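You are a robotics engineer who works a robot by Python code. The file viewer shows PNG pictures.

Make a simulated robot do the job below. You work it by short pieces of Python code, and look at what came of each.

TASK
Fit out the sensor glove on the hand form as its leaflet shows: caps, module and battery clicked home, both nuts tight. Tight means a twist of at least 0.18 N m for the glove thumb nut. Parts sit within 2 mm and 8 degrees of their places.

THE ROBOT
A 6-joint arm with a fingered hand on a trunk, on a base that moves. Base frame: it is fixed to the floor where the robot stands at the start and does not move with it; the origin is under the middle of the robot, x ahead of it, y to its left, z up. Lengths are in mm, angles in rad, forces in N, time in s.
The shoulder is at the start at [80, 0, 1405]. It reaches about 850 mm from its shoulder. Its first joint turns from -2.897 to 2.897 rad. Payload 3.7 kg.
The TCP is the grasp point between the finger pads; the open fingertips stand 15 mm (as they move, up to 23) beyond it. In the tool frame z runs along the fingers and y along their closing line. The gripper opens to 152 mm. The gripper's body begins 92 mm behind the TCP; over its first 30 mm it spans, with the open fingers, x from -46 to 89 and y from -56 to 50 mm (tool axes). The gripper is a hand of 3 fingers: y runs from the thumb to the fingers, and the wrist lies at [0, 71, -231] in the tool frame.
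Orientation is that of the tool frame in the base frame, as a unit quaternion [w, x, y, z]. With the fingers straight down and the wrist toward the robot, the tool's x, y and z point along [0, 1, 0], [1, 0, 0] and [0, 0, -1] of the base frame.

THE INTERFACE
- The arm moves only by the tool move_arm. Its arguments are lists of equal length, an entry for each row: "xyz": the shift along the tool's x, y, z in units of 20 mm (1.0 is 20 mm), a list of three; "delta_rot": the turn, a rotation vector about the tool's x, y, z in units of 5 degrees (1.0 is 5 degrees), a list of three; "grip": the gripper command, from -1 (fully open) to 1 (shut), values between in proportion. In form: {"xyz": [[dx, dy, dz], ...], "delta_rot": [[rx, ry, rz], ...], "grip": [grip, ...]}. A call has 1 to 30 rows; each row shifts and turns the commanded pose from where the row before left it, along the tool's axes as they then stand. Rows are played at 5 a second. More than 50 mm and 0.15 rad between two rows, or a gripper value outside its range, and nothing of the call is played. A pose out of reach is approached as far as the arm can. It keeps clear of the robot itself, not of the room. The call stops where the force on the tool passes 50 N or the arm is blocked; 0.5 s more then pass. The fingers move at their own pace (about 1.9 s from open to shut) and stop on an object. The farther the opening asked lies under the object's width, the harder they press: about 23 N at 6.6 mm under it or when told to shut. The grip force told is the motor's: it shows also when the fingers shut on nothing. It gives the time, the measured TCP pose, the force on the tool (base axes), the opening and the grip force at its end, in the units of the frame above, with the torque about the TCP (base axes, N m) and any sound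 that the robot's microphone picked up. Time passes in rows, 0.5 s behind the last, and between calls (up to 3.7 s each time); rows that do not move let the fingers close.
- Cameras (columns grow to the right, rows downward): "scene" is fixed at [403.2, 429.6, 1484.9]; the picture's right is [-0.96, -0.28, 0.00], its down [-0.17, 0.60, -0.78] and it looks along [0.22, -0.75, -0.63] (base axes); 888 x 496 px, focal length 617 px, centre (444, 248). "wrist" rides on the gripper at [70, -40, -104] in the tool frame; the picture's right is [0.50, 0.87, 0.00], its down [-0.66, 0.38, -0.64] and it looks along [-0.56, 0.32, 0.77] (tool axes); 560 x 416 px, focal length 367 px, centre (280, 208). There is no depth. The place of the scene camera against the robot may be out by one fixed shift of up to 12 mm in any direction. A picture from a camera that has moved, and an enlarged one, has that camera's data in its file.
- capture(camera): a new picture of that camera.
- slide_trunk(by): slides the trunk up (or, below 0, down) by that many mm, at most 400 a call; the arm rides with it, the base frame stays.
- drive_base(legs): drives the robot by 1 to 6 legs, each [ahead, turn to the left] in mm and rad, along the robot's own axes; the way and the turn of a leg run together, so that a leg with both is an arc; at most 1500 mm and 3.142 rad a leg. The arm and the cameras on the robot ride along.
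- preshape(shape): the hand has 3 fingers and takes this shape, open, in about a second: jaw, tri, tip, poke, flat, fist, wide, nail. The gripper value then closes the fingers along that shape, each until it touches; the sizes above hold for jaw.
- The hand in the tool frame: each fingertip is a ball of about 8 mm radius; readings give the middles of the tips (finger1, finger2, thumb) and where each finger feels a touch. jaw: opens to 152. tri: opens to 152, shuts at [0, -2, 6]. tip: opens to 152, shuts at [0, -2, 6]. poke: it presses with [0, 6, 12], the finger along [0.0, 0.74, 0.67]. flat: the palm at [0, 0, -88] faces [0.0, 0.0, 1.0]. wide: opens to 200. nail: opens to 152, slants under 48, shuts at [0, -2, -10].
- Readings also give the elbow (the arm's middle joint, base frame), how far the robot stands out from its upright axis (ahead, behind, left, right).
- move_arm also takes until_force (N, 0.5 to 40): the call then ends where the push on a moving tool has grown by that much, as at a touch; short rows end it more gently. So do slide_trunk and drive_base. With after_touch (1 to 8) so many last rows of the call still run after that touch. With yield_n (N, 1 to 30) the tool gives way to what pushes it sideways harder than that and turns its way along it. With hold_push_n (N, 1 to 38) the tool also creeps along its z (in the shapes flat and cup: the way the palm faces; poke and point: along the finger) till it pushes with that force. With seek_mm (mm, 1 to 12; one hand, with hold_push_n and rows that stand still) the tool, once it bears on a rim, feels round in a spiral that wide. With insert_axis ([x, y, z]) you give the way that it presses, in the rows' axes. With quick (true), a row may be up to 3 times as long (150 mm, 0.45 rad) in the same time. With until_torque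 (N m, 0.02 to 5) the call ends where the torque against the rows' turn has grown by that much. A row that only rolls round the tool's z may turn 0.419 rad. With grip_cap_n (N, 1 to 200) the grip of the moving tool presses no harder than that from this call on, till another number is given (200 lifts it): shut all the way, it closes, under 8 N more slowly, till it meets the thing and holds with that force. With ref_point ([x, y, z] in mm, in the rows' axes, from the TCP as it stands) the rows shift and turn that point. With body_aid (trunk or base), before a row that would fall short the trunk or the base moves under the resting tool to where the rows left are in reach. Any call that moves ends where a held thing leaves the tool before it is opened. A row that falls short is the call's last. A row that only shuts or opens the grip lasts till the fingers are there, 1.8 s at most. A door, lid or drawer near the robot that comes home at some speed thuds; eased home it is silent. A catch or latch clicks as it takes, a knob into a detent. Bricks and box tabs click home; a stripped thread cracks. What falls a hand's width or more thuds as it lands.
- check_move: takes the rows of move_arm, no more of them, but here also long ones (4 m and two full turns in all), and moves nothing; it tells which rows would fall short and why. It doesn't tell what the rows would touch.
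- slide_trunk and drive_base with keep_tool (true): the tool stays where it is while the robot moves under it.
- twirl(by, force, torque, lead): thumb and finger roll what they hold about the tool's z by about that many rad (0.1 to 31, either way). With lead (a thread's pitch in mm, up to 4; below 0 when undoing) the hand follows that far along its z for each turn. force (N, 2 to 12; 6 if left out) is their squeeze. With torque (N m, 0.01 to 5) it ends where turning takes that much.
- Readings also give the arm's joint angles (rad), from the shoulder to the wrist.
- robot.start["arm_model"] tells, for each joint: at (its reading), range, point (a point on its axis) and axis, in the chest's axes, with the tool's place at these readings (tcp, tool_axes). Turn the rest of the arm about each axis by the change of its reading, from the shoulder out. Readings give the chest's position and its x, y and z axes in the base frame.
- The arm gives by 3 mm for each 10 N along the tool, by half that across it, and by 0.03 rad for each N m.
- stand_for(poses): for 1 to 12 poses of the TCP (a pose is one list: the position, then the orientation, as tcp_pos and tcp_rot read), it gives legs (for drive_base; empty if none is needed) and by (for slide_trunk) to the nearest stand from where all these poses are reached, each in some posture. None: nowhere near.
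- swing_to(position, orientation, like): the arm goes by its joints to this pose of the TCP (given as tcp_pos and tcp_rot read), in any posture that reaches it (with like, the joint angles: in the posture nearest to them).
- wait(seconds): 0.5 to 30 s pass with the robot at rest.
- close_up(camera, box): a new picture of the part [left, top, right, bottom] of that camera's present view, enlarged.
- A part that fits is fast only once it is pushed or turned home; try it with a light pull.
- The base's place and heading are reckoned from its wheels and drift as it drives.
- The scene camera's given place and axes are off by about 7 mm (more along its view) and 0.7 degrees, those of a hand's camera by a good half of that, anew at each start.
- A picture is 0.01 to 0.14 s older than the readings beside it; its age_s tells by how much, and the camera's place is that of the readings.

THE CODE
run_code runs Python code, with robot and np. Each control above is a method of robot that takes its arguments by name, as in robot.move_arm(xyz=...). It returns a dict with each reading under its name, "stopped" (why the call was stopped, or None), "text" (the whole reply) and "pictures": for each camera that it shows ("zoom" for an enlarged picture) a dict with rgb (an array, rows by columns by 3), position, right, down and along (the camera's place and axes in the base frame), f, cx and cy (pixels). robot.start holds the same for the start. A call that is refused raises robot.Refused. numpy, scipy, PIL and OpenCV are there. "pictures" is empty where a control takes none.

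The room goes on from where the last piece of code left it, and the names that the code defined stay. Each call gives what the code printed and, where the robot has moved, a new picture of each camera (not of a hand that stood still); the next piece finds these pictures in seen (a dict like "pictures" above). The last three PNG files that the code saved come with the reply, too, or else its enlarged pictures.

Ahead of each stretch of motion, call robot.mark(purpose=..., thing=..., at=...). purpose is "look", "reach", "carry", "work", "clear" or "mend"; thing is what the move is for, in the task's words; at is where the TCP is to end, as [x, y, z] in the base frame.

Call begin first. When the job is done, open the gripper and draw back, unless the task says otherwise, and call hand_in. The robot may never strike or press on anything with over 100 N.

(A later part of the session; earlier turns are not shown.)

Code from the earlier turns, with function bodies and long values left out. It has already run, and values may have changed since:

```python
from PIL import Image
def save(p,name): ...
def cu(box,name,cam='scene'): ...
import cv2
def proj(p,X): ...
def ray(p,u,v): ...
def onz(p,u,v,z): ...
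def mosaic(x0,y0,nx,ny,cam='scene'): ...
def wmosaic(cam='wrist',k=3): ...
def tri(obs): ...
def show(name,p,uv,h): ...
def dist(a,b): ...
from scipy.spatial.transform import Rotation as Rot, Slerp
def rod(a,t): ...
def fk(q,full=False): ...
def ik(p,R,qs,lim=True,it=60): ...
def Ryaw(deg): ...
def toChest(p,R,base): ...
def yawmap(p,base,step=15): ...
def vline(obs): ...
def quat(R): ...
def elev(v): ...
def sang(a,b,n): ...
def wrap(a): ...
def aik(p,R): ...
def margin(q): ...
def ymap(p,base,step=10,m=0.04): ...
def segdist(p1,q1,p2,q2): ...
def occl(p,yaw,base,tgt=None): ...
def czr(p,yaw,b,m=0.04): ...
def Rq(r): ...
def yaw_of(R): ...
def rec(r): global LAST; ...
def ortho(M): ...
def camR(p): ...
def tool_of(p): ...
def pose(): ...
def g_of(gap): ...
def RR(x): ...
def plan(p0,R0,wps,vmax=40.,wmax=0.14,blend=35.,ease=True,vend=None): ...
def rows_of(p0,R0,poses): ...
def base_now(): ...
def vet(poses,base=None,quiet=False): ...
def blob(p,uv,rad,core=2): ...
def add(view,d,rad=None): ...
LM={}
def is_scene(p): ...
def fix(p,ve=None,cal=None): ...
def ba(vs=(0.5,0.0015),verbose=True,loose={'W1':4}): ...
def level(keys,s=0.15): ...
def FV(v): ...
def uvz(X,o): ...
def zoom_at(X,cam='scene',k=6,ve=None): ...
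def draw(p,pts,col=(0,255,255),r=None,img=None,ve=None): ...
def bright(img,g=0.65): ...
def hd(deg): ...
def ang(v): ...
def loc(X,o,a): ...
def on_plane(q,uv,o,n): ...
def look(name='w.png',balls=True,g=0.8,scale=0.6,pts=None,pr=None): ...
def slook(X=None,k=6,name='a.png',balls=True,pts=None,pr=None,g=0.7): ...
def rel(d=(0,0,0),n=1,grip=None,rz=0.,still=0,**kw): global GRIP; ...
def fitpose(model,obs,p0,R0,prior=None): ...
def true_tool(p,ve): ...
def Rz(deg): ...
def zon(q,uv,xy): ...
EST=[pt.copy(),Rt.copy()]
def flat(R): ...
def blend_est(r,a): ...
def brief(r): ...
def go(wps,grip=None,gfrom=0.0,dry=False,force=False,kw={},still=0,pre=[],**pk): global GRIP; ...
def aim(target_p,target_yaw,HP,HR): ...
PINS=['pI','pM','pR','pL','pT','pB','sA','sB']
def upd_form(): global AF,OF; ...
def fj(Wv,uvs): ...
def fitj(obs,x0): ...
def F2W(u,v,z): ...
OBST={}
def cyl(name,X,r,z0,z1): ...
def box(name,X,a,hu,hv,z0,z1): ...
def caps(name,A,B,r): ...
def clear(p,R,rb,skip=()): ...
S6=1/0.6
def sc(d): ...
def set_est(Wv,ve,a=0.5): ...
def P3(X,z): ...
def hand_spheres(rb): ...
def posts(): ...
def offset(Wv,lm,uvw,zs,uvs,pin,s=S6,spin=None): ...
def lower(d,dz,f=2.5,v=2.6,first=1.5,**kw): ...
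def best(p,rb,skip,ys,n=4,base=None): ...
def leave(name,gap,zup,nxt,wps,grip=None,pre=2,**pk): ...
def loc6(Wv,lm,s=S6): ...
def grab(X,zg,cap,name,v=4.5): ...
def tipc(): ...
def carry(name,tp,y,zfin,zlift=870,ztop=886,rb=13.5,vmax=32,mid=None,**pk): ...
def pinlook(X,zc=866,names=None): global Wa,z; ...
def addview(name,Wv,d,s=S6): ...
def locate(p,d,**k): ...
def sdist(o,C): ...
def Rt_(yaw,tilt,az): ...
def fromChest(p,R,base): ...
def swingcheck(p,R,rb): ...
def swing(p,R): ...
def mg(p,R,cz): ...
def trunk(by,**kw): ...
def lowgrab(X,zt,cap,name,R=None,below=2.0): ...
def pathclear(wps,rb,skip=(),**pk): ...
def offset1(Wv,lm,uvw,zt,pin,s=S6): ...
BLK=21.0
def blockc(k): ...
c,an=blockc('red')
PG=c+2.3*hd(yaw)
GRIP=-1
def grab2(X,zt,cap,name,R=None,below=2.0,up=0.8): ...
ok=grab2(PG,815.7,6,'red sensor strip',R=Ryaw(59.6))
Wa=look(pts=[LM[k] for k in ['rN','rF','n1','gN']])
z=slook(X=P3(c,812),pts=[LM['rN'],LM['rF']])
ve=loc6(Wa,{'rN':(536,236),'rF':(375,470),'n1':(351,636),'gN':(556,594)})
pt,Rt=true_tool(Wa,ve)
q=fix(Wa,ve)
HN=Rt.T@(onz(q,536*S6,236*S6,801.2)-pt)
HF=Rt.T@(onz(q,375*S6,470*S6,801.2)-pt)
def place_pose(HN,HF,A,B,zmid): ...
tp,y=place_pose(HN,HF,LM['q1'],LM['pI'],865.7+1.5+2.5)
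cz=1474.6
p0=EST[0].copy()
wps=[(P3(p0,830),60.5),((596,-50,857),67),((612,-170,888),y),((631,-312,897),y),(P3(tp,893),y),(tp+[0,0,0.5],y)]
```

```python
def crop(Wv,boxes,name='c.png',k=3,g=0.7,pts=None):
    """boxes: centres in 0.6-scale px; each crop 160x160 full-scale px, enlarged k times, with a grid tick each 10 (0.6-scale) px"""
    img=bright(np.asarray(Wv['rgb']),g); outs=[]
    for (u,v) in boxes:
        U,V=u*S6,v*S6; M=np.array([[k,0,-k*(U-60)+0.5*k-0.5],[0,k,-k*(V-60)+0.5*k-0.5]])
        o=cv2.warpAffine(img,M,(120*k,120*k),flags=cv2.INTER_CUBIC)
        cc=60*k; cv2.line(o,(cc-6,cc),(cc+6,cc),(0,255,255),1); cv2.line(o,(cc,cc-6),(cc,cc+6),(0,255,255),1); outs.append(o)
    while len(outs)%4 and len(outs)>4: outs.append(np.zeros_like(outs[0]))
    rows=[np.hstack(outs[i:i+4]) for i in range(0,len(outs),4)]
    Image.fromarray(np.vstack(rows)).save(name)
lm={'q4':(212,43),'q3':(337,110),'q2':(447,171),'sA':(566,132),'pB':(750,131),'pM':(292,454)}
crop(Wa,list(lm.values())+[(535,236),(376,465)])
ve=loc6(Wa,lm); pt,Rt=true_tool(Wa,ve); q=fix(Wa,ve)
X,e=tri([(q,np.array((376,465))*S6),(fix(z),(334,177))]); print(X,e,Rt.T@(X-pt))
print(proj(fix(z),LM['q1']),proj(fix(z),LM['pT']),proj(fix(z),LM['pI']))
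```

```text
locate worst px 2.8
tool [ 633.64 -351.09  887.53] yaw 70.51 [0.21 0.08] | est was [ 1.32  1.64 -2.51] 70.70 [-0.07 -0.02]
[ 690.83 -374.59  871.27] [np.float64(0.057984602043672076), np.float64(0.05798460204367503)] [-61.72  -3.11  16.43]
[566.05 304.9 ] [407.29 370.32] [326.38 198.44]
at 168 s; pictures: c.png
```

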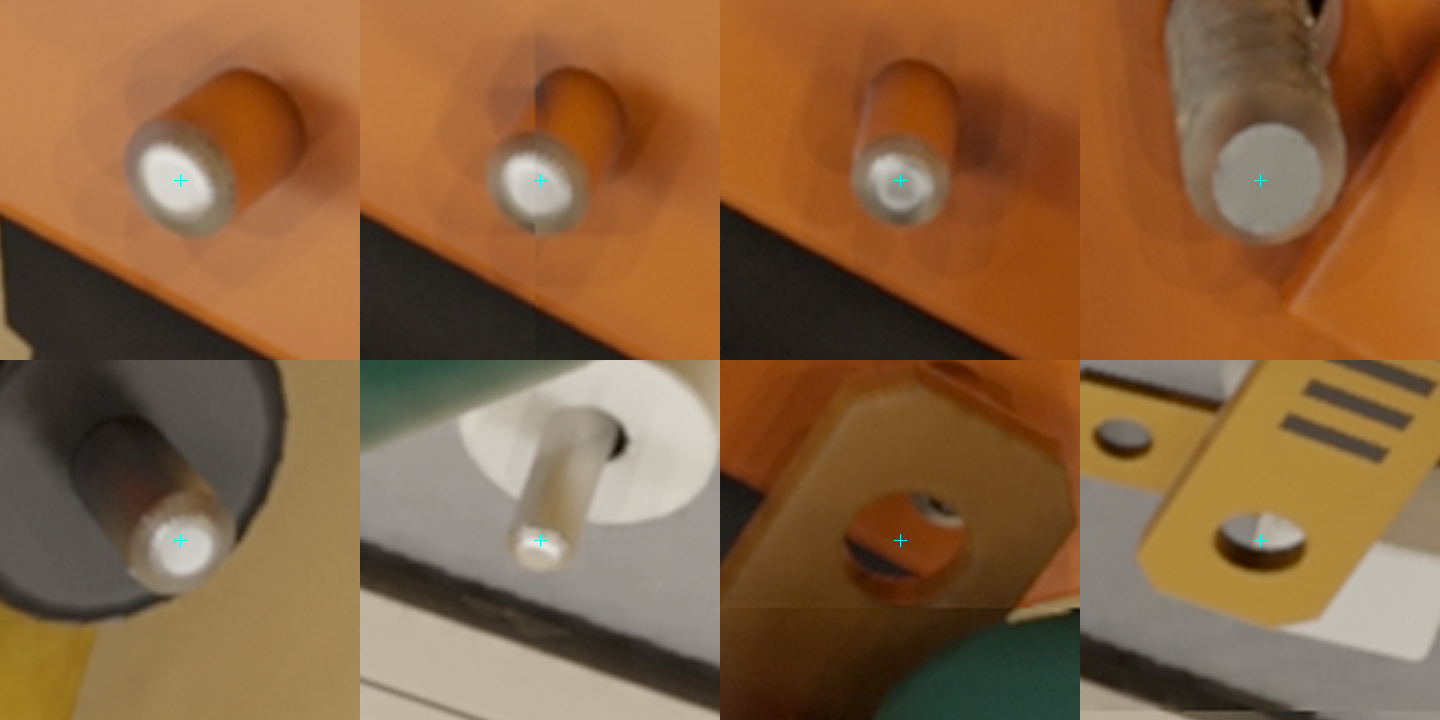

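```python
lm={'q4':(211.6,42.6),'q3':(336.4,110.2),'q2':(447.2,171.2),'sA':(567.4,131.8),'pB':(750.6,132),'pM':(292,455)}
ve=loc6(Wa,lm); pt,Rt=true_tool(Wa,ve); q=fix(Wa,ve)
XF,e=tri([(q,np.array((376.2,465.6))*S6),(fix(z),(334,177))]); HF=Rt.T@(XF-pt)
zn=13.13-(HF[2]-13.58)*21.5/61
XN=on_plane(q,np.array((536.6,237.6))*S6,pt+zn*Rt[:,2],Rt[:,2]); HN=Rt.T@(XN-pt)
print(XF,XN,HF,HN,np.linalg.norm(XF-XN)); print('far->pin',LM['pI']-XF,'near->pin',LM['q1']-XN)
def shift_to(XN,XF,A,B):
    """shift and turn (about the TCP) that put the holes over the pins"""
    da=(ang(B-A)-ang(XF-XN)+180)%360-180; Rz=Rot.from_euler('z',da,degrees=True).as_matrix()
    m=EST[0]+Rz@(0.5*(XN+XF)-EST[0]); d=(0.5*(A+B)-m)[:2]; print('shift',d,'turn %.2f'%da,'length diff %.2f'%(np.linalg.norm((B-A)[:2])-np.linalg.norm((XF-XN)[:2]))); return d,Rz
d,Rz=shift_to(XN,XF,LM['q1'],LM['pI'])
dz=XF[2]-1.5-(865.7+1.2)
r=go([(EST[0]+P3(d,-dz),Rz@EST[1])],vmax=3,ease=False,kw=dict(until_force=2.5))
pinlook(0.5*(LM['q1']+LM['pI']),names=PINS+['q1','q2','q3','q4'])
```

```text
locate worst px 3.8
tool [ 633.75 -351.14  887.14] yaw 70.56 [0.17 0.12] | est was [-0.11  0.06  0.39] 70.60 [0.07 0.03]
[ 690.77 -374.51  871.27] [ 612.26 -346.92  874.8 ] [-61.52  -3.1   15.99] [21.7  -3.21 12.28] 83.2985111899153
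far->pin [ 1.46  2.89 -5.78] near->pin [  2.03   2.63 -10.19]
shift [1.74 2.75] turn 0.04 length diff -0.63
rows 2 min margin 0.70 at 0 max jump 0.01 q_end [ 0.63  0.25  0.    1.31 -0.66 -1.31 -1.88]
t 168.6 p [635.5, -347.6, 882.8] yaw 70.5 F [0.1, -0.3, 0.4] M [-0.01, -0.05, 0.01] gap 16.3 ff 6.0 tips [[12.5, 7.2, 6.0], [-12.2, 7.5, 6.2], [-0.1, -15.5, 4.2]]
   > touch: [[8.0, 2.7, 6.1], [-8.1, 3.2, 6.0], [0.2, -9.3, 5.3]]
   read-est [ 0.22  0.22 -2.19] [-0.1   0.34 -0.06]
at 169 s; pictures: scene, wrist, w.png, a.png
```

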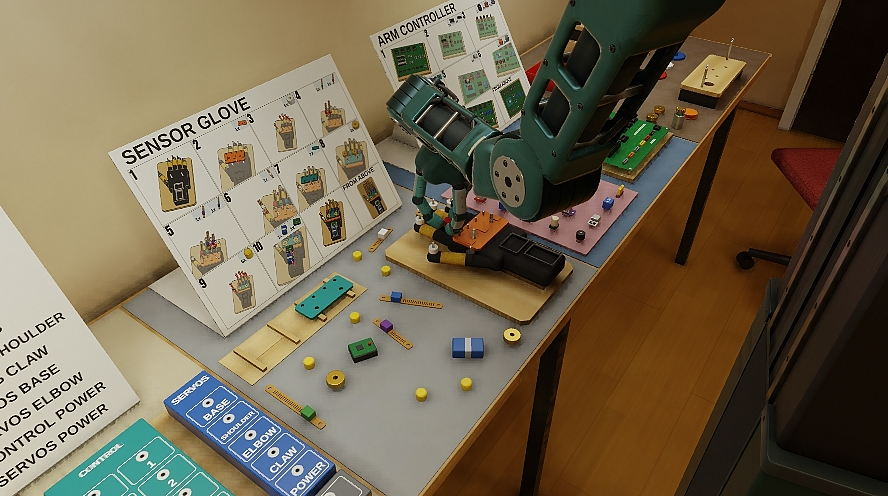

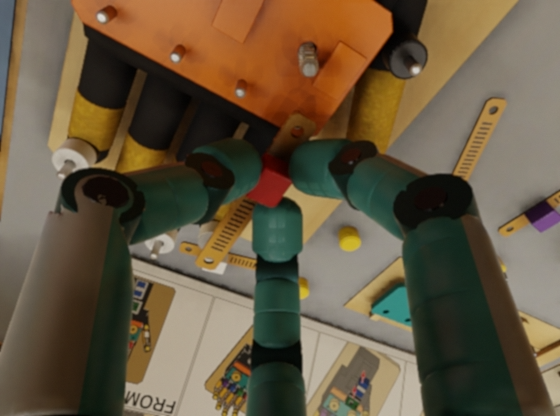

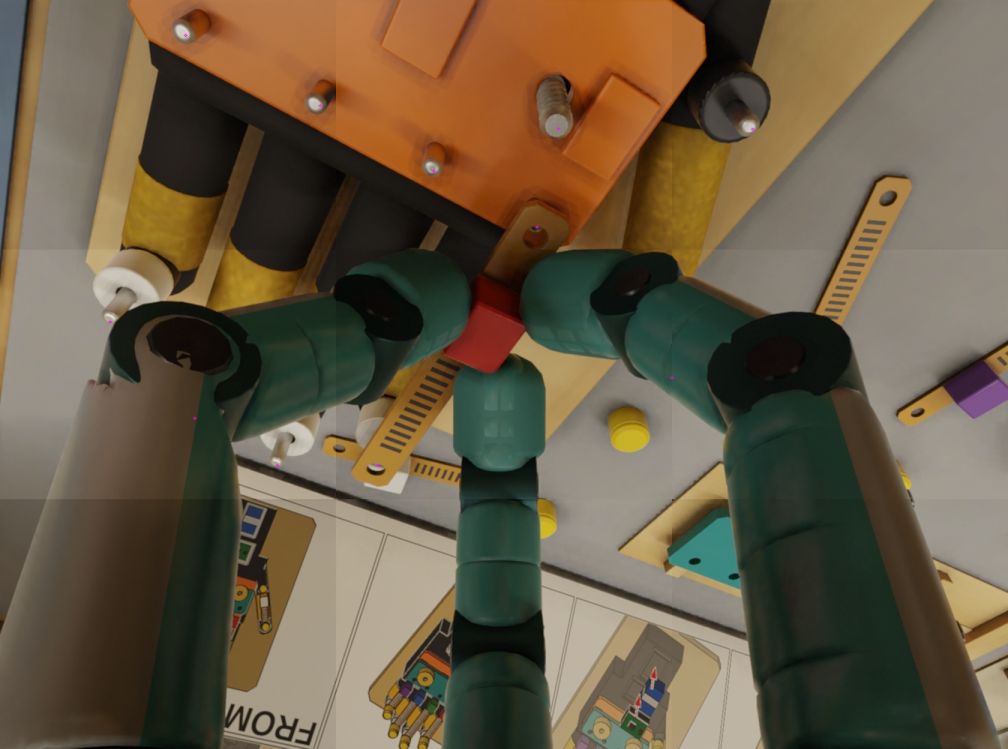

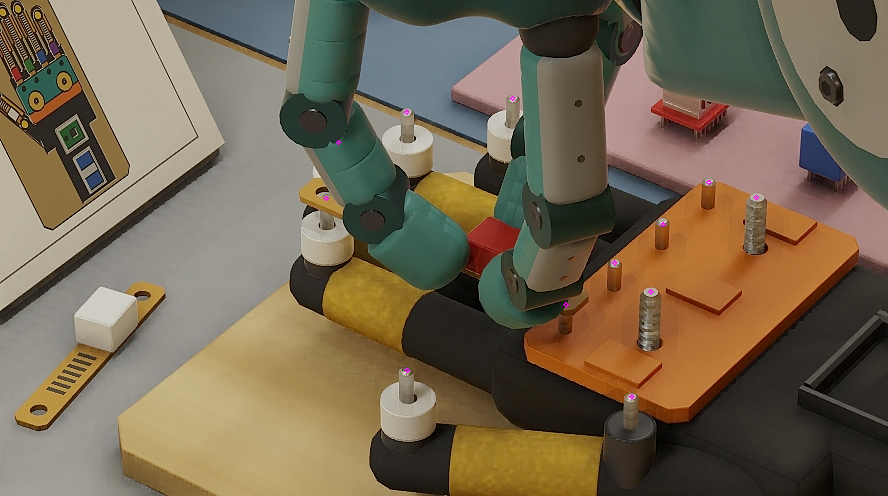

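```python
lm={'q4':(182,31),'q3':(316,103),'q2':(431,167),'sA':(557,125),'pB':(750,126),'pM':(276,461),'pL':(110,318)}
crop(Wa,list(lm.values())+[(535,236),(376,468)])
z2=slook(X=LM['pI'],k=12,name='b.png',balls=False)
```

```text
at 169 s; pictures: c.png, b.png
```

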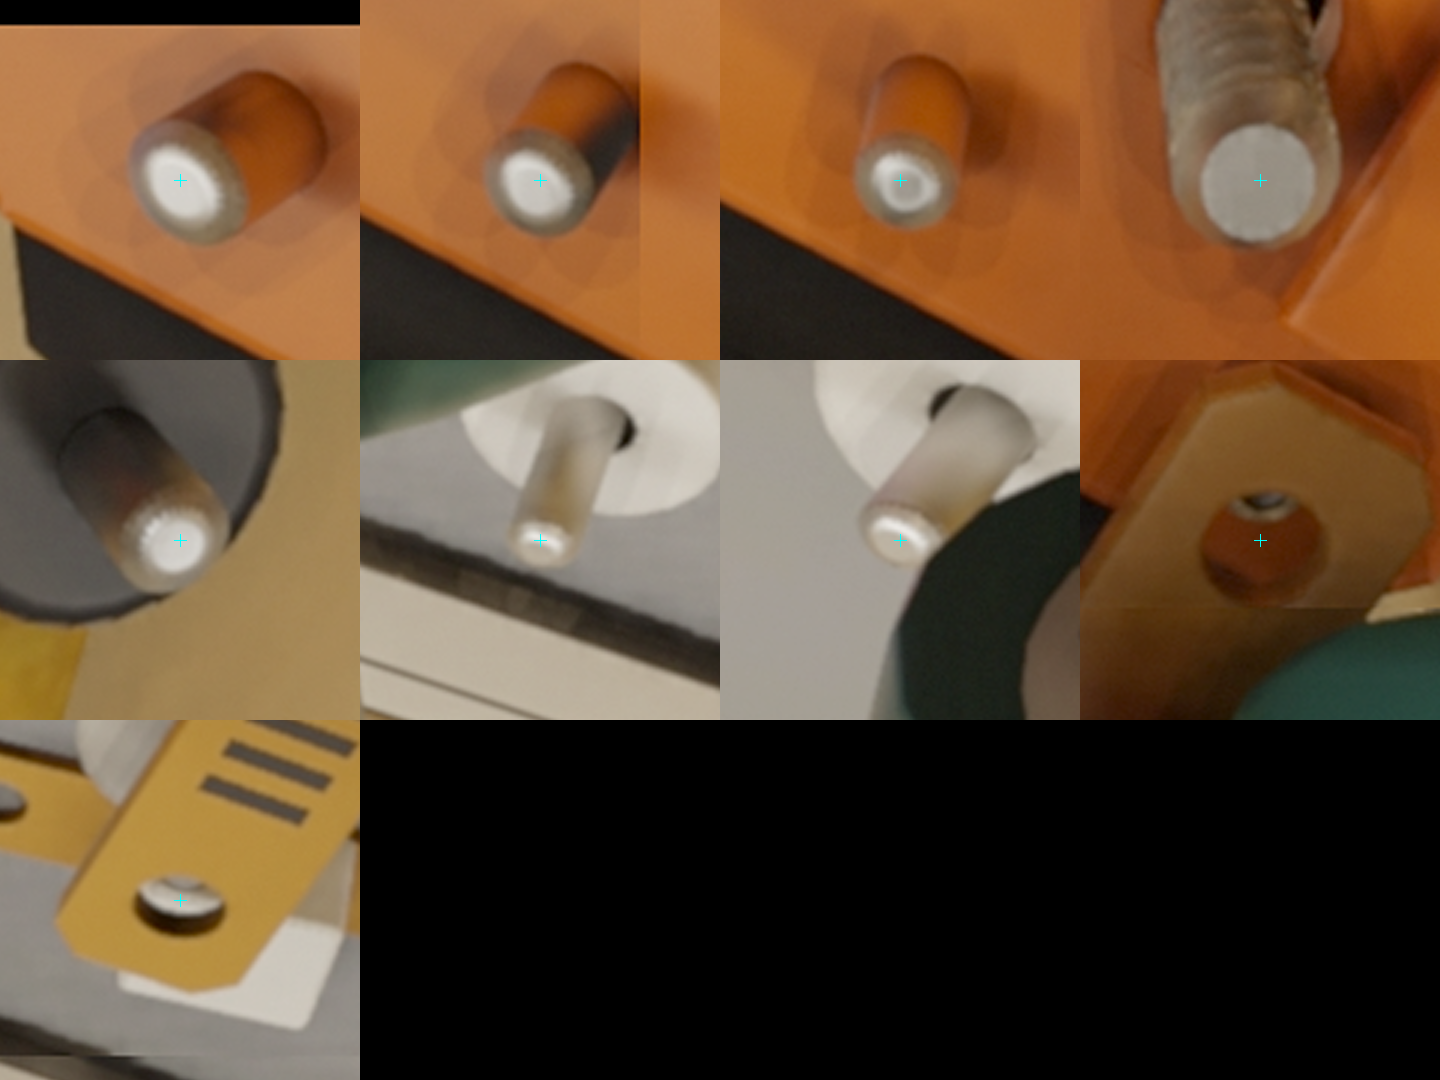

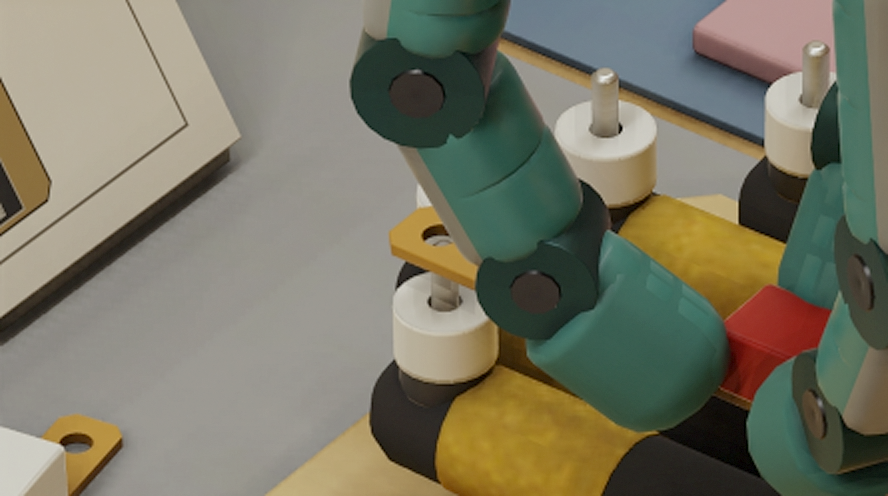

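```python
lm={'q4':(182.4,31.4),'q3':(315.4,103.6),'q2':(431.8,167.4),'sA':(556.8,125.4),'pB':(748.8,126.2),'pM':(276.4,461.6),'pL':(110,318)}
ve=loc6(Wa,lm); pt,Rt=true_tool(Wa,ve); q=fix(Wa,ve)
XF,e=tri([(q,np.array((376,469))*S6),(fix(z2),(441,236))]); HF=Rt.T@(XF-pt); print(e)
zn=13.13-(HF[2]-13.58)*21.5/61
XN=on_plane(q,np.array((535.6,237.6))*S6,pt+zn*Rt[:,2],Rt[:,2]); HN=Rt.T@(XN-pt)
print(XF,XN,HF,HN,np.linalg.norm(XF-XN)); print('far->pin',LM['pI']-XF,'near->pin',LM['q1']-XN)
print(proj(q,LM['q1'])/S6,proj(q,LM['pI'])/S6,proj(fix(z2),LM['pI']),proj(fix(z2),LM['pR']))
d,Rz=shift_to(XN,XF,LM['q1'],LM['pI'])
```

```text
locate worst px 3.7
tool [ 636.17 -348.16  882.06] yaw 70.52 [0.14 0.01] | est was [-0.66 -0.22  1.99] 70.61 [0.09 0.06]
[np.float64(0.11884859894734524), np.float64(0.11884859894722924)]
[ 692.58 -371.39  867.79] [ 615.   -344.06  869.16] [-60.9  -3.1  14.4] [21.35 -3.21 12.84] 82.26395696399639
far->pin [-0.35 -0.23 -2.29] near->pin [-0.71 -0.23 -4.55]
[534.47 223.78] [376.67 461.42] [443.8  247.89] [604.3   75.53]
shift [-0.55 -0.26] turn 0.08 length diff 0.34
at 169 s; pictures: none, as the robot has not moved
```

```python
r=lower(d,6.2,f=2.0,v=2.2,first=0.4)
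Wa=look(balls=False); z2=slook(X=0.5*(LM['q1']+LM['pI']),k=7,name='b.png',balls=False)
```

```text
rows 3 min margin 0.71 at 0 max jump 0.01 q_end [ 0.63  0.25  0.    1.28 -0.66 -1.28 -1.86]
t 169.7 p [635.4, -348.2, 874.9] yaw 70.5 F [-0.1, 0.4, -0.3] M [-0.01, 0.0, -0.01] gap 15.7 ff 6.7 tips [[13.0, 6.3, 6.3], [-12.2, 7.5, 6.2], [-0.2, -16.5, 6.3]]
   > touch: [[7.6, 3.1, 5.2], [-7.9, 2.9, 7.2], [0.3, -9.6, 5.5]]
   read-est [ 0.6   0.32 -0.07] [-0.15  0.27 -0.02]
at 170 s; pictures: scene, wrist, w.png, b.png
```

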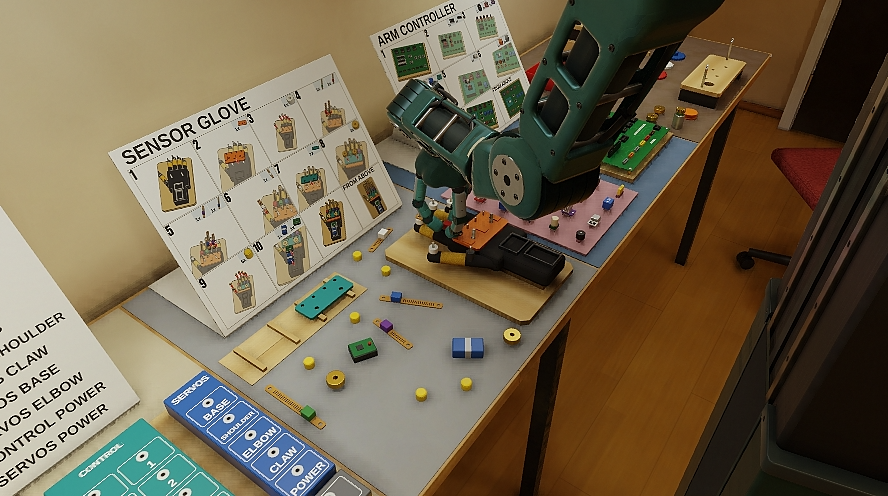

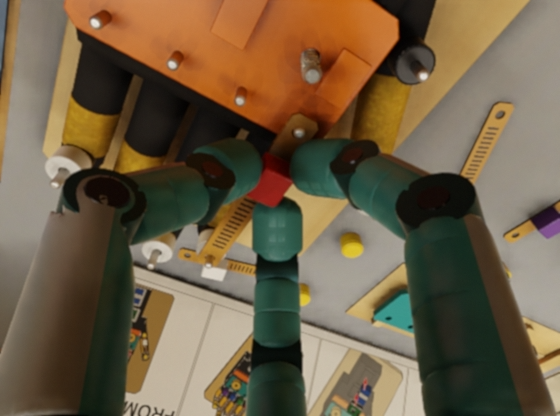

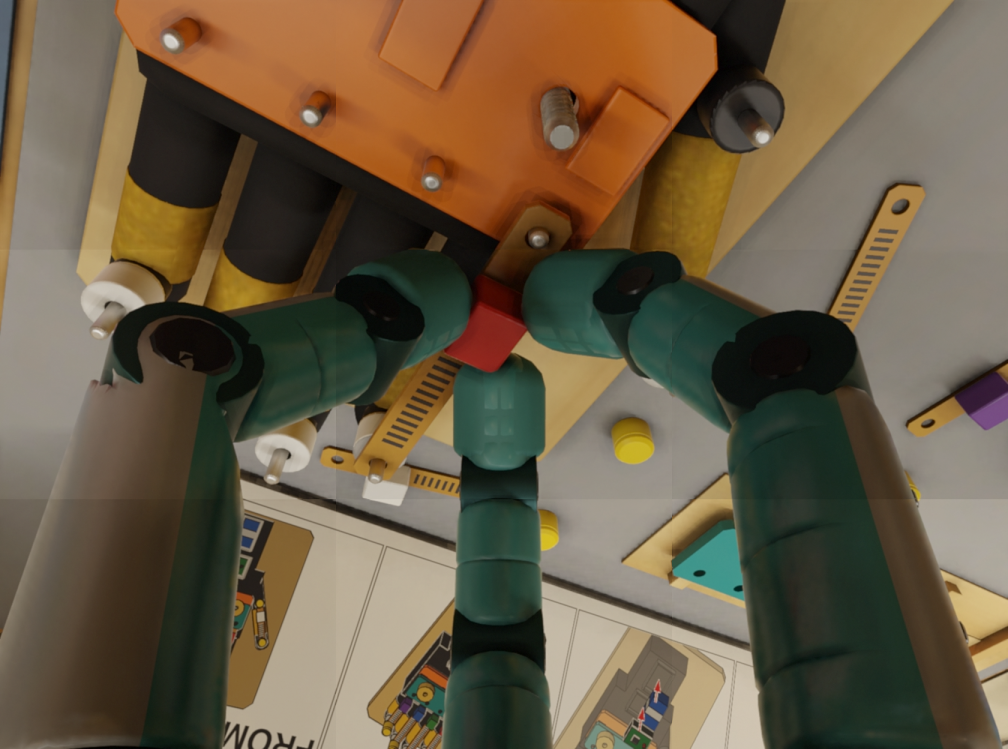

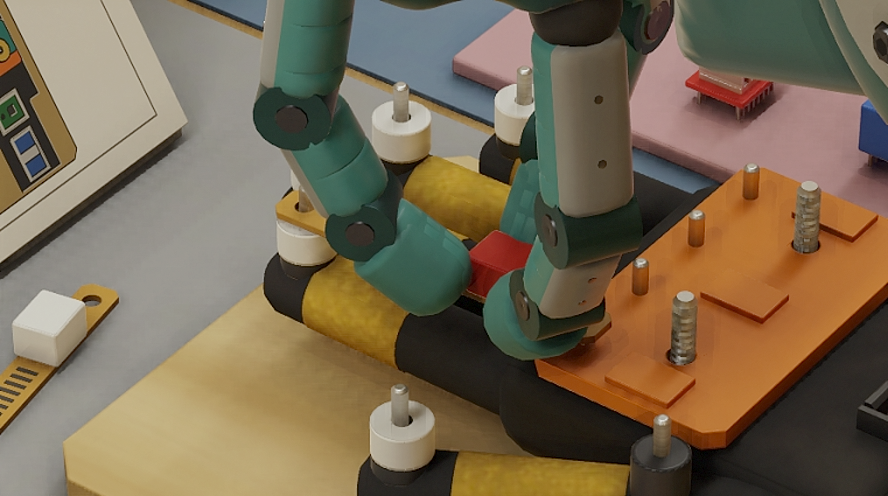

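```python
r=lower(np.zeros(2),2.8,f=2.0,v=2.2,first=1.0)
def strip_obst(col,A,B):
    an=ang(B-A); L=np.linalg.norm((B-A)[:2])
    box('strip_'+col,0.5*(A+B),an,L/2+6.5,6,855,857.8); box('block_'+col,A+BLK*hd(an),an,7.7,6.2,857,868.2)
c,an=blockc('green'); yaw=an+90; PG=c+2.3*hd(yaw); print(c,yaw,mg(P3(PG,829),yaw,1474.6),mg(P3(PG,815),yaw,1474.6))
print(clear(P3(PG,816),Ryaw(yaw),23,skip=('strip_green','block_green','mat','table')))
print(list(OBST))
wps=[((660,-280,897),70.5),((708,-40,868),yaw),(P3(PG,846),yaw),(P3(PG,829),yaw)]
print(pathclear([(P3(EST[0],890),EST[1])]+wps,24,blend=22))
```

```text
rows 2 min margin 0.73 at 0 max jump 0.01 q_end [ 0.63  0.25  0.    1.26 -0.67 -1.27 -1.85]
t 170.6 p [636.6, -347.7, 873.1] yaw 70.5 F [-0.1, -0.7, 0.1] M [0.0, -0.02, -0.02] gap 16.2 ff 5.6 tips [[13.0, 6.3, 6.3], [-13.5, 7.5, 6.2], [-0.2, -16.5, 6.3]]
   > touch: [[8.6, 3.3, 7.0], [-8.1, 2.7, 5.7], [0.1, -9.2, 6.6]]
   read-est [0.2  0.92 0.55] [-0.17  0.27  0.01]
[719.85  15.4  801.22] 70.08959938148723 0.26 0.32
(6.6, 'n1')
['leaflet', 'board', 'palm', 'cuff', 'oplate', 'sock1', 'sock2', 'fpI', 'fpM', 'fpR', 'fpL', 'fT', 'pI', 'postpI', 'pM', 'postpM', 'pR', 'postpR', 'pL', 'postpL', 'pT', 'postpT', 'pB', 'postpB', 'sA', 'sB', 'op0', 'op1', 'op2', 'op3', 'c1', 'c2', 'c3', 'c4', 'c5', 'c6', 'n1', 'n2', 'strip_green', 'block_green', 'strip_blue', 'block_blue', 'strip_purple', 'block_purple', 'strip_white', 'block_white', 'batt', 'module', 'teal', 'spT', 'spM', 'pink', 'leaf2', 'pinkparts', 'spR', 'spI', 'spL']
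(8.3, 'op0', 1)
at 171 s; pictures: scene, wrist
```

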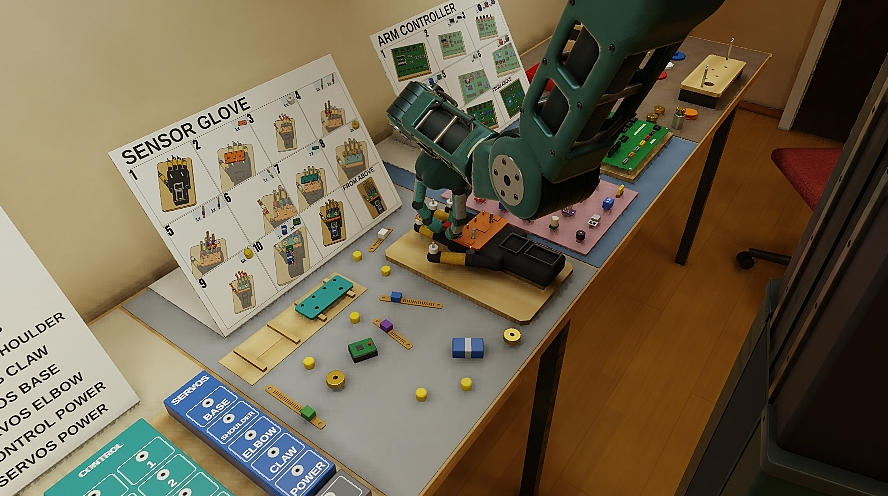

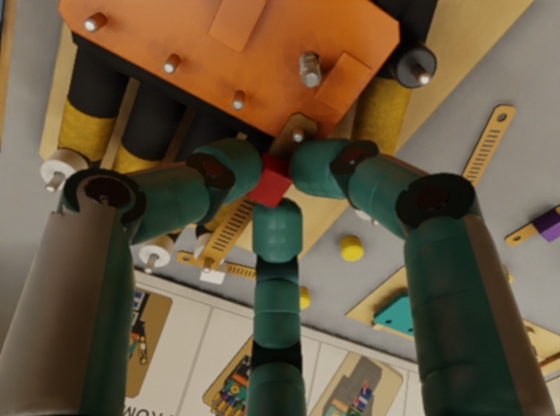

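```python
sc=fix(robot.capture(camera='scene')['pictures']['scene'])
for zz in (800,820,840,860): print(zz,onz(sc,200,370,zz),onz(sc,336,472,zz))
z2=slook(X=P3(c,810),k=3,name='b.png',balls=False,pts=[LM['gN'],LM['gF'],LM['n1']])
```

```text
800 [900.93 -11.95 800.  ] [652.66  78.69 800.  ]
820 [886.62   1.22 820.  ] [645.64  89.19 820.  ]
840 [872.3   14.38 840.  ] [638.62  99.7  840.  ]
860 [857.98  27.55 860.  ] [631.6 110.2 860. ]
at 171 s; pictures: b.png
```

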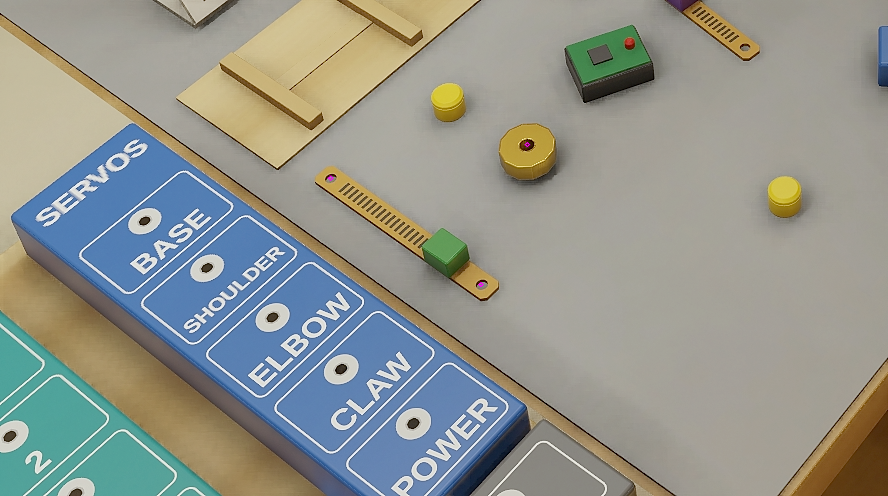

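```python
r=leave('red sensor strip',26,891,'green sensor strip',wps,pre=1,vmax=38,blend=22)
strip_obst('red',LM['q1'],LM['pI'])
z=slook(X=P3(0.5*(LM['q1']+LM['pI']),858),name='b.png',balls=False)
Wa=look(pts=[LM[k] for k in ['gN','gF','n1']])
```

```text
t 171.9 p [636.6, -347.6, 873.0] yaw 70.5 F [0.5, 0.6, 0.4] M [-0.01, -0.02, -0.01] gap 26.2 ff 0.0 tips [[18.5, 9.8, 6.2], [-18.1, 10.8, 6.1], [0.4, -21.2, 6.1]]
   > mean force: [0.12, -0.13, 0.16]
rows 13 min margin 0.17 at 9 max jump 0.13 q_end [-0.41  0.31  0.    1.   -0.55 -1.75 -0.91]
t 175.0 p [719.6, 19.6, 829.0] yaw 70.5 F [0.1, -0.4, 0.2] M [-0.01, -0.01, 0.02] gap 26.3 ff 0.0 tips [[18.5, 9.8, 6.2], [-18.1, 10.8, 6.1], [0.4, -21.2, 6.1]]
   read-est [-1.14  1.94 -0.74] [-0.1   0.18  0.41]
at 175 s; pictures: scene, wrist, b.png, w.png
```

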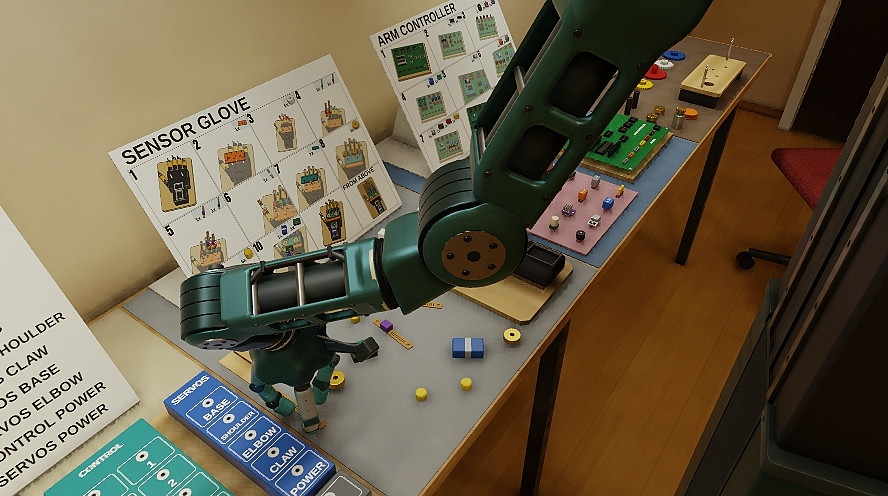

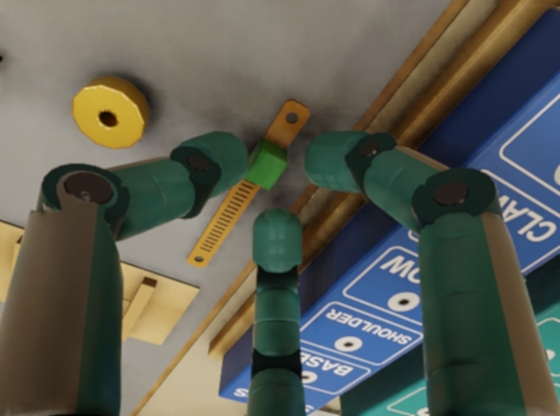

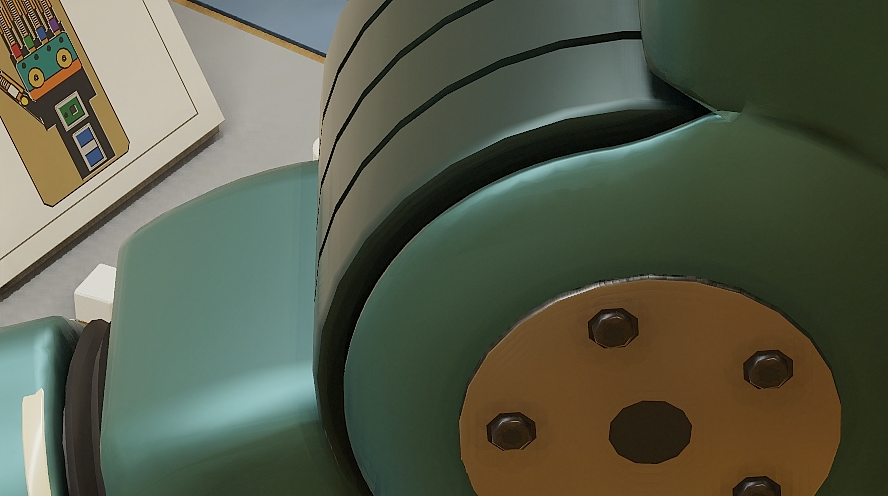

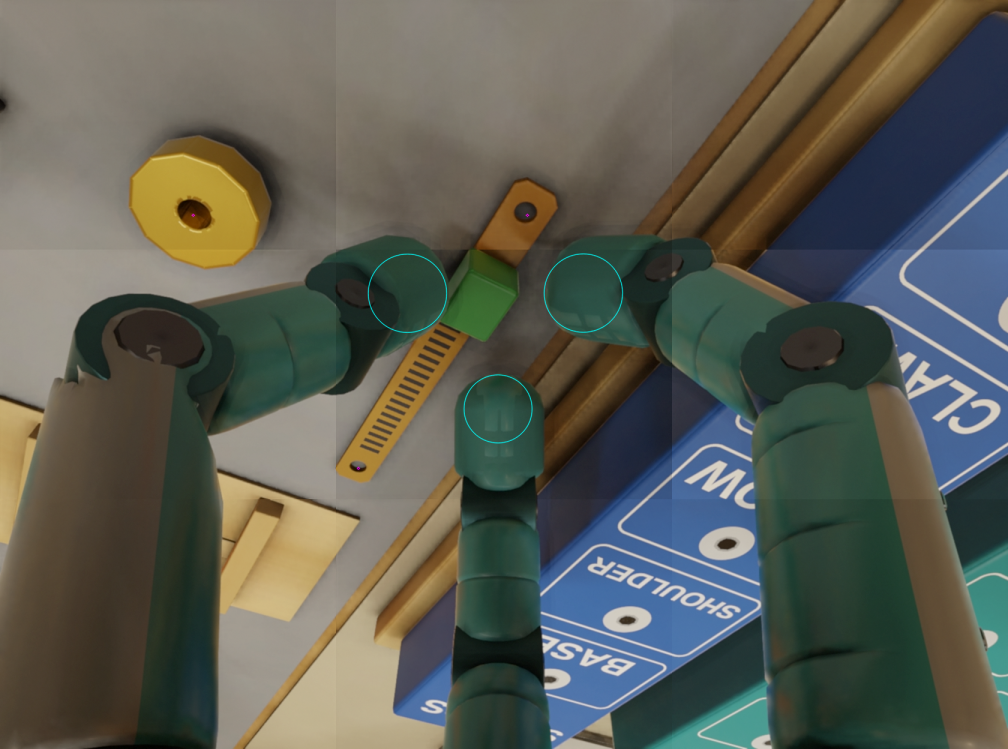

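```python
ve=loc6(Wa,{'gN':(525,212),'gF':(358,466),'n1':(195,213),'bc3':(359,518)})
q=fix(Wa,ve); print([onz(q,u*S6,v*S6,811.6) for u,v in [(470,272),(518,294),(484,341),(441,322)]], c)
ok=grab2(PG+0.3*hd(yaw),815.7,6,'green sensor strip',R=Ryaw(yaw),below=1.4,up=0.6)
print(ok)
Wa=look(pts=[LM[k] for k in ['gN','gF','n1']])
```

```text
locate worst px 2.2
tool [719.12  19.73 829.29] yaw 70.35 [-0.1  -0.07] | est was [ 1.05 -1.39 -0.58] 70.25 [-0.07 -0.04]
[array([711.27,  12.25, 811.6 ]), array([714.9 ,  23.73, 811.6 ]), array([729.33,  18.4 , 811.6 ]), array([725.75,   7.67, 811.6 ])] [719.85  15.4  801.22]
t 176.8 p [721.1, 17.7, 816.1] yaw 70.0 F [0.3, 0.1, 0.3] M [-0.01, 0.02, -0.01] gap 27.2 ff 0.0 tips [[18.1, 10.3, 6.2], [-17.9, 10.5, 6.3], [0.5, -22.1, 6.1]]
   > touch: [-, [-15.8, 9.6, 15.4], -]
   > stopped in row 7: the force on the tool changed by as much as was asked; the commanded pose now lies on the row's line, as far along as the tool got
z 816.202547913947 stopped in row 7: the force on the tool changed by as much as was asked; the commanded pose now lies on the row's line, as far along as the tool got
t 178.0 p [720.0, 18.4, 815.1] yaw 70.0 F [0.6, -0.1, -0.5] M [0.01, 0.01, 0.01] gap 15.1 ff 6.0 tips [[13.0, 6.1, 6.1], [-13.2, 8.0, 6.5], [-0.1, -16.2, 5.6]]
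   > mean force: [0.72, 0.27, 1.48]
   > touch: [[8.8, 3.5, 6.4], [-9.5, 3.1, 7.7], [-0.2, -10.0, 6.2]]
True
at 178 s; pictures: scene, wrist, w.png
```

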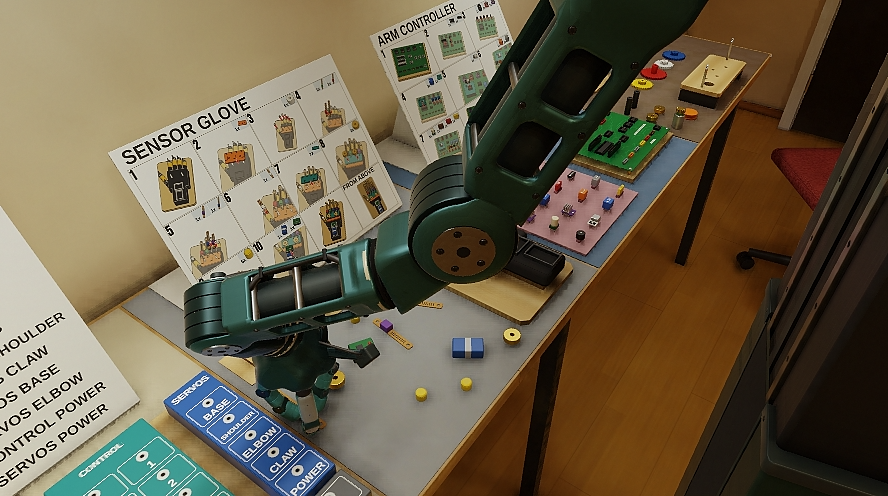

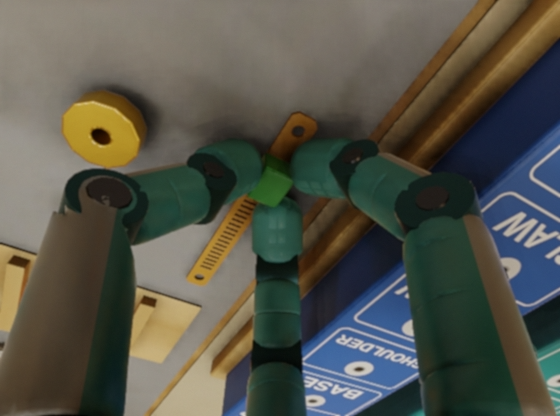

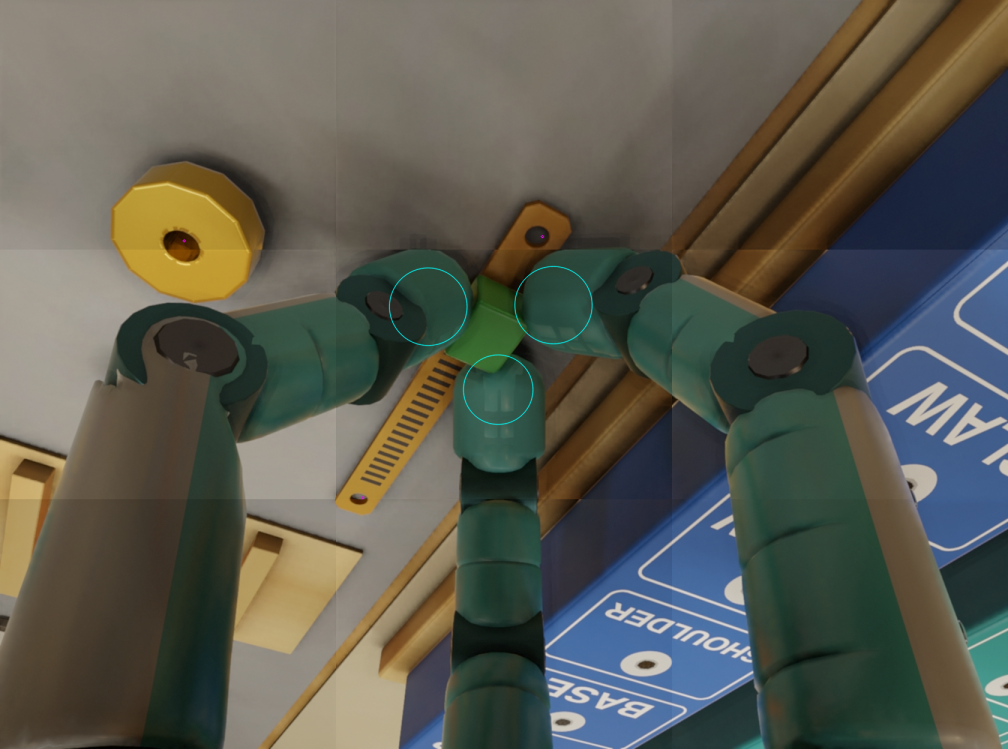

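```python
ve=loc6(Wa,{'n1':(182,245),'bc3':(362,550),'gF':(358,499)})
pt,Rt=true_tool(Wa,ve); q=fix(Wa,ve)
HN=Rt.T@(onz(q,537*S6,236*S6,801.2)-pt); HF=Rt.T@(onz(q,358*S6,499*S6,801.2)-pt); print(HN,HF,np.linalg.norm(HF-HN))
tp,y=place_pose(HN,HF,LM['q2'],LM['pM'],865.7+1.5+3); print(tp,y)
for k in ['strip_green','block_green']: OBST.pop(k,None)
p0=EST[0].copy()
wps=[(P3(p0,836),EST[1]),((700,-70,872),y),((668,-210,897),y),((633,-345,900),y),(P3(tp,896),y),(tp+[0,0,0.5],y)]
print(pathclear(wps,15.5,blend=25))
robot.mark(purpose='carry',thing='green sensor strip',at=[float(tp[0]),float(tp[1]),873])
r=go(wps,vmax=36,blend=25)
pinlook(0.5*(LM['q2']+LM['pM']),names=PINS+['q1','q2','q3','q4'])
```

```text
locate worst px 3.3
tool [719.33  17.66 816.62] yaw 70.04 [ 0.08 -0.15] | est was [ 1.4   0.18 -0.37] 70.09 [0. 0.]
[20.71 -2.35 15.38] [-76.9   -2.11  15.6 ] 97.60365856569764
[ 626.19 -371.33  885.69] 70.48285949562973
(5.7, 'block_red', 109)
rows 15 min margin 0.19 at 3 max jump 0.14 q_end [ 0.69  0.28  0.    1.28 -0.65 -1.27 -1.92]
t 181.5 p [628.8, -370.3, 885.0] yaw 70.5 F [0.0, -0.1, 0.2] M [0.0, 0.04, 0.0] gap 16.0 ff 5.5 tips [[13.4, 7.0, 5.1], [-13.2, 8.0, 6.5], [0.0, -15.7, 5.3]]
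   > touch: [[8.3, 2.9, 6.2], [-8.6, 3.3, 7.0], [0.9, -8.7, 6.0]]
   read-est [ 2.25  0.73 -1.89] [-0.11  0.05  0.08]
at 181 s; pictures: scene, wrist, w.png, a.png
```

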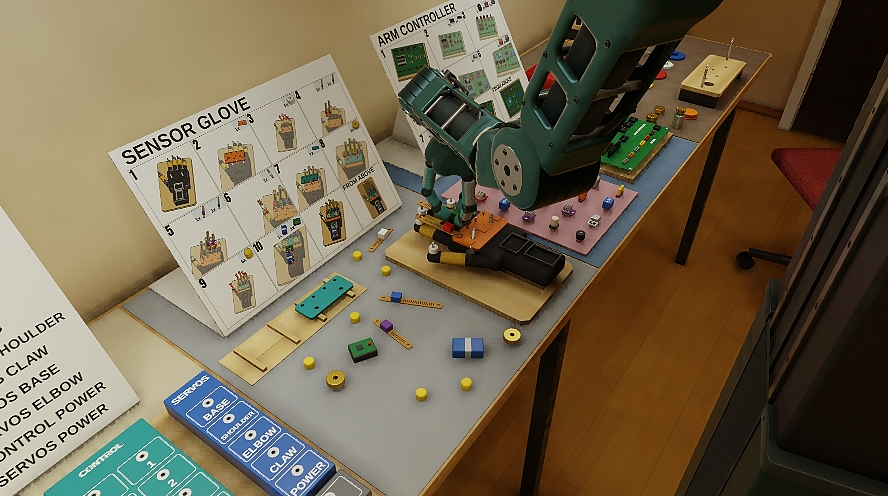

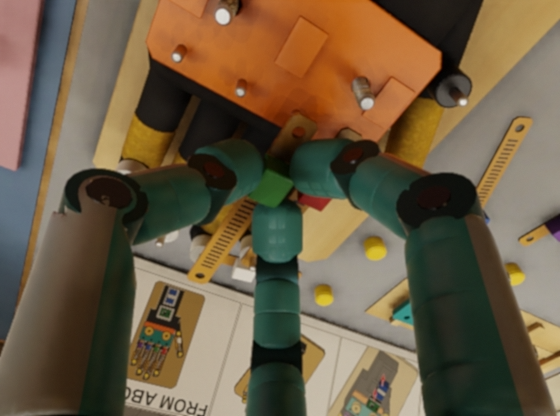

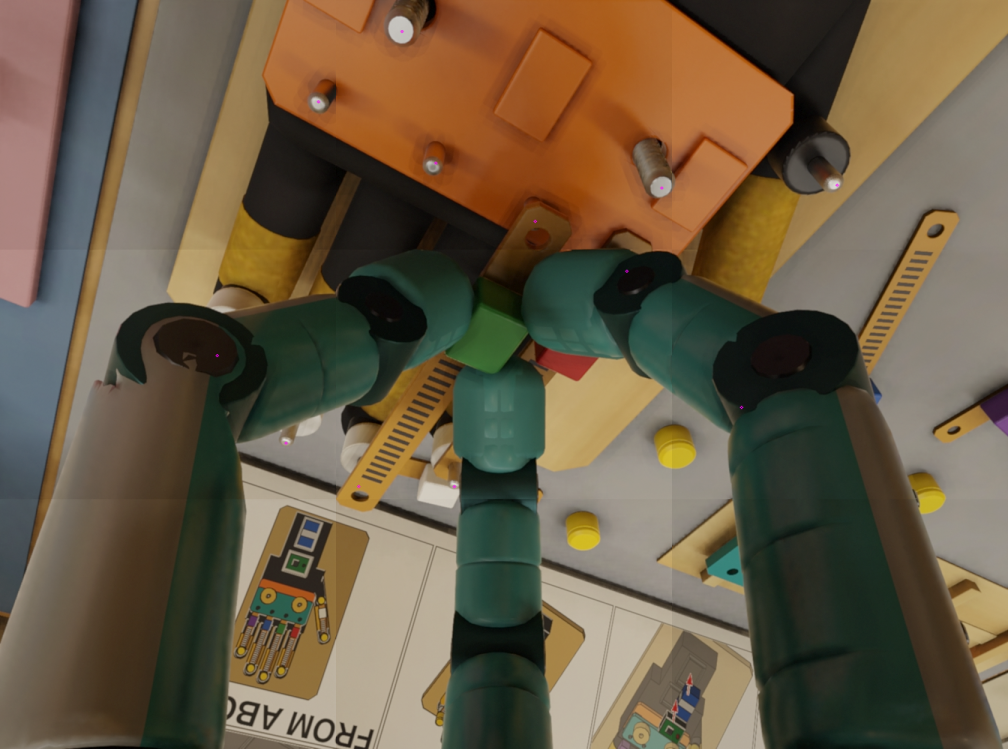

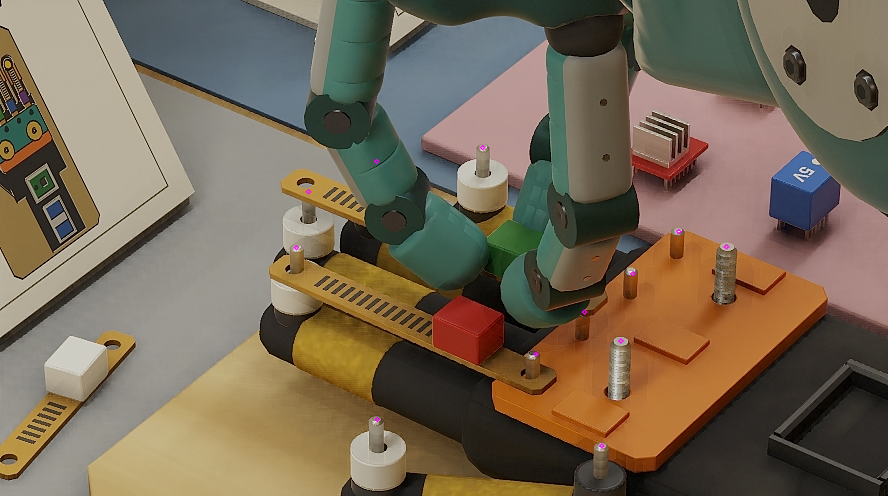

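```python
lm={'sB':(401,29),'q4':(318,102),'q3':(432,166),'sA':(660,186),'pB':(833,183),'pR':(286,441)}
crop(Wa,list(lm.values())+[(538,238),(360,496)])
z2=slook(X=LM['pM'],k=12,name='b.png',balls=False)
```

```text
at 181 s; pictures: c.png, b.png
```

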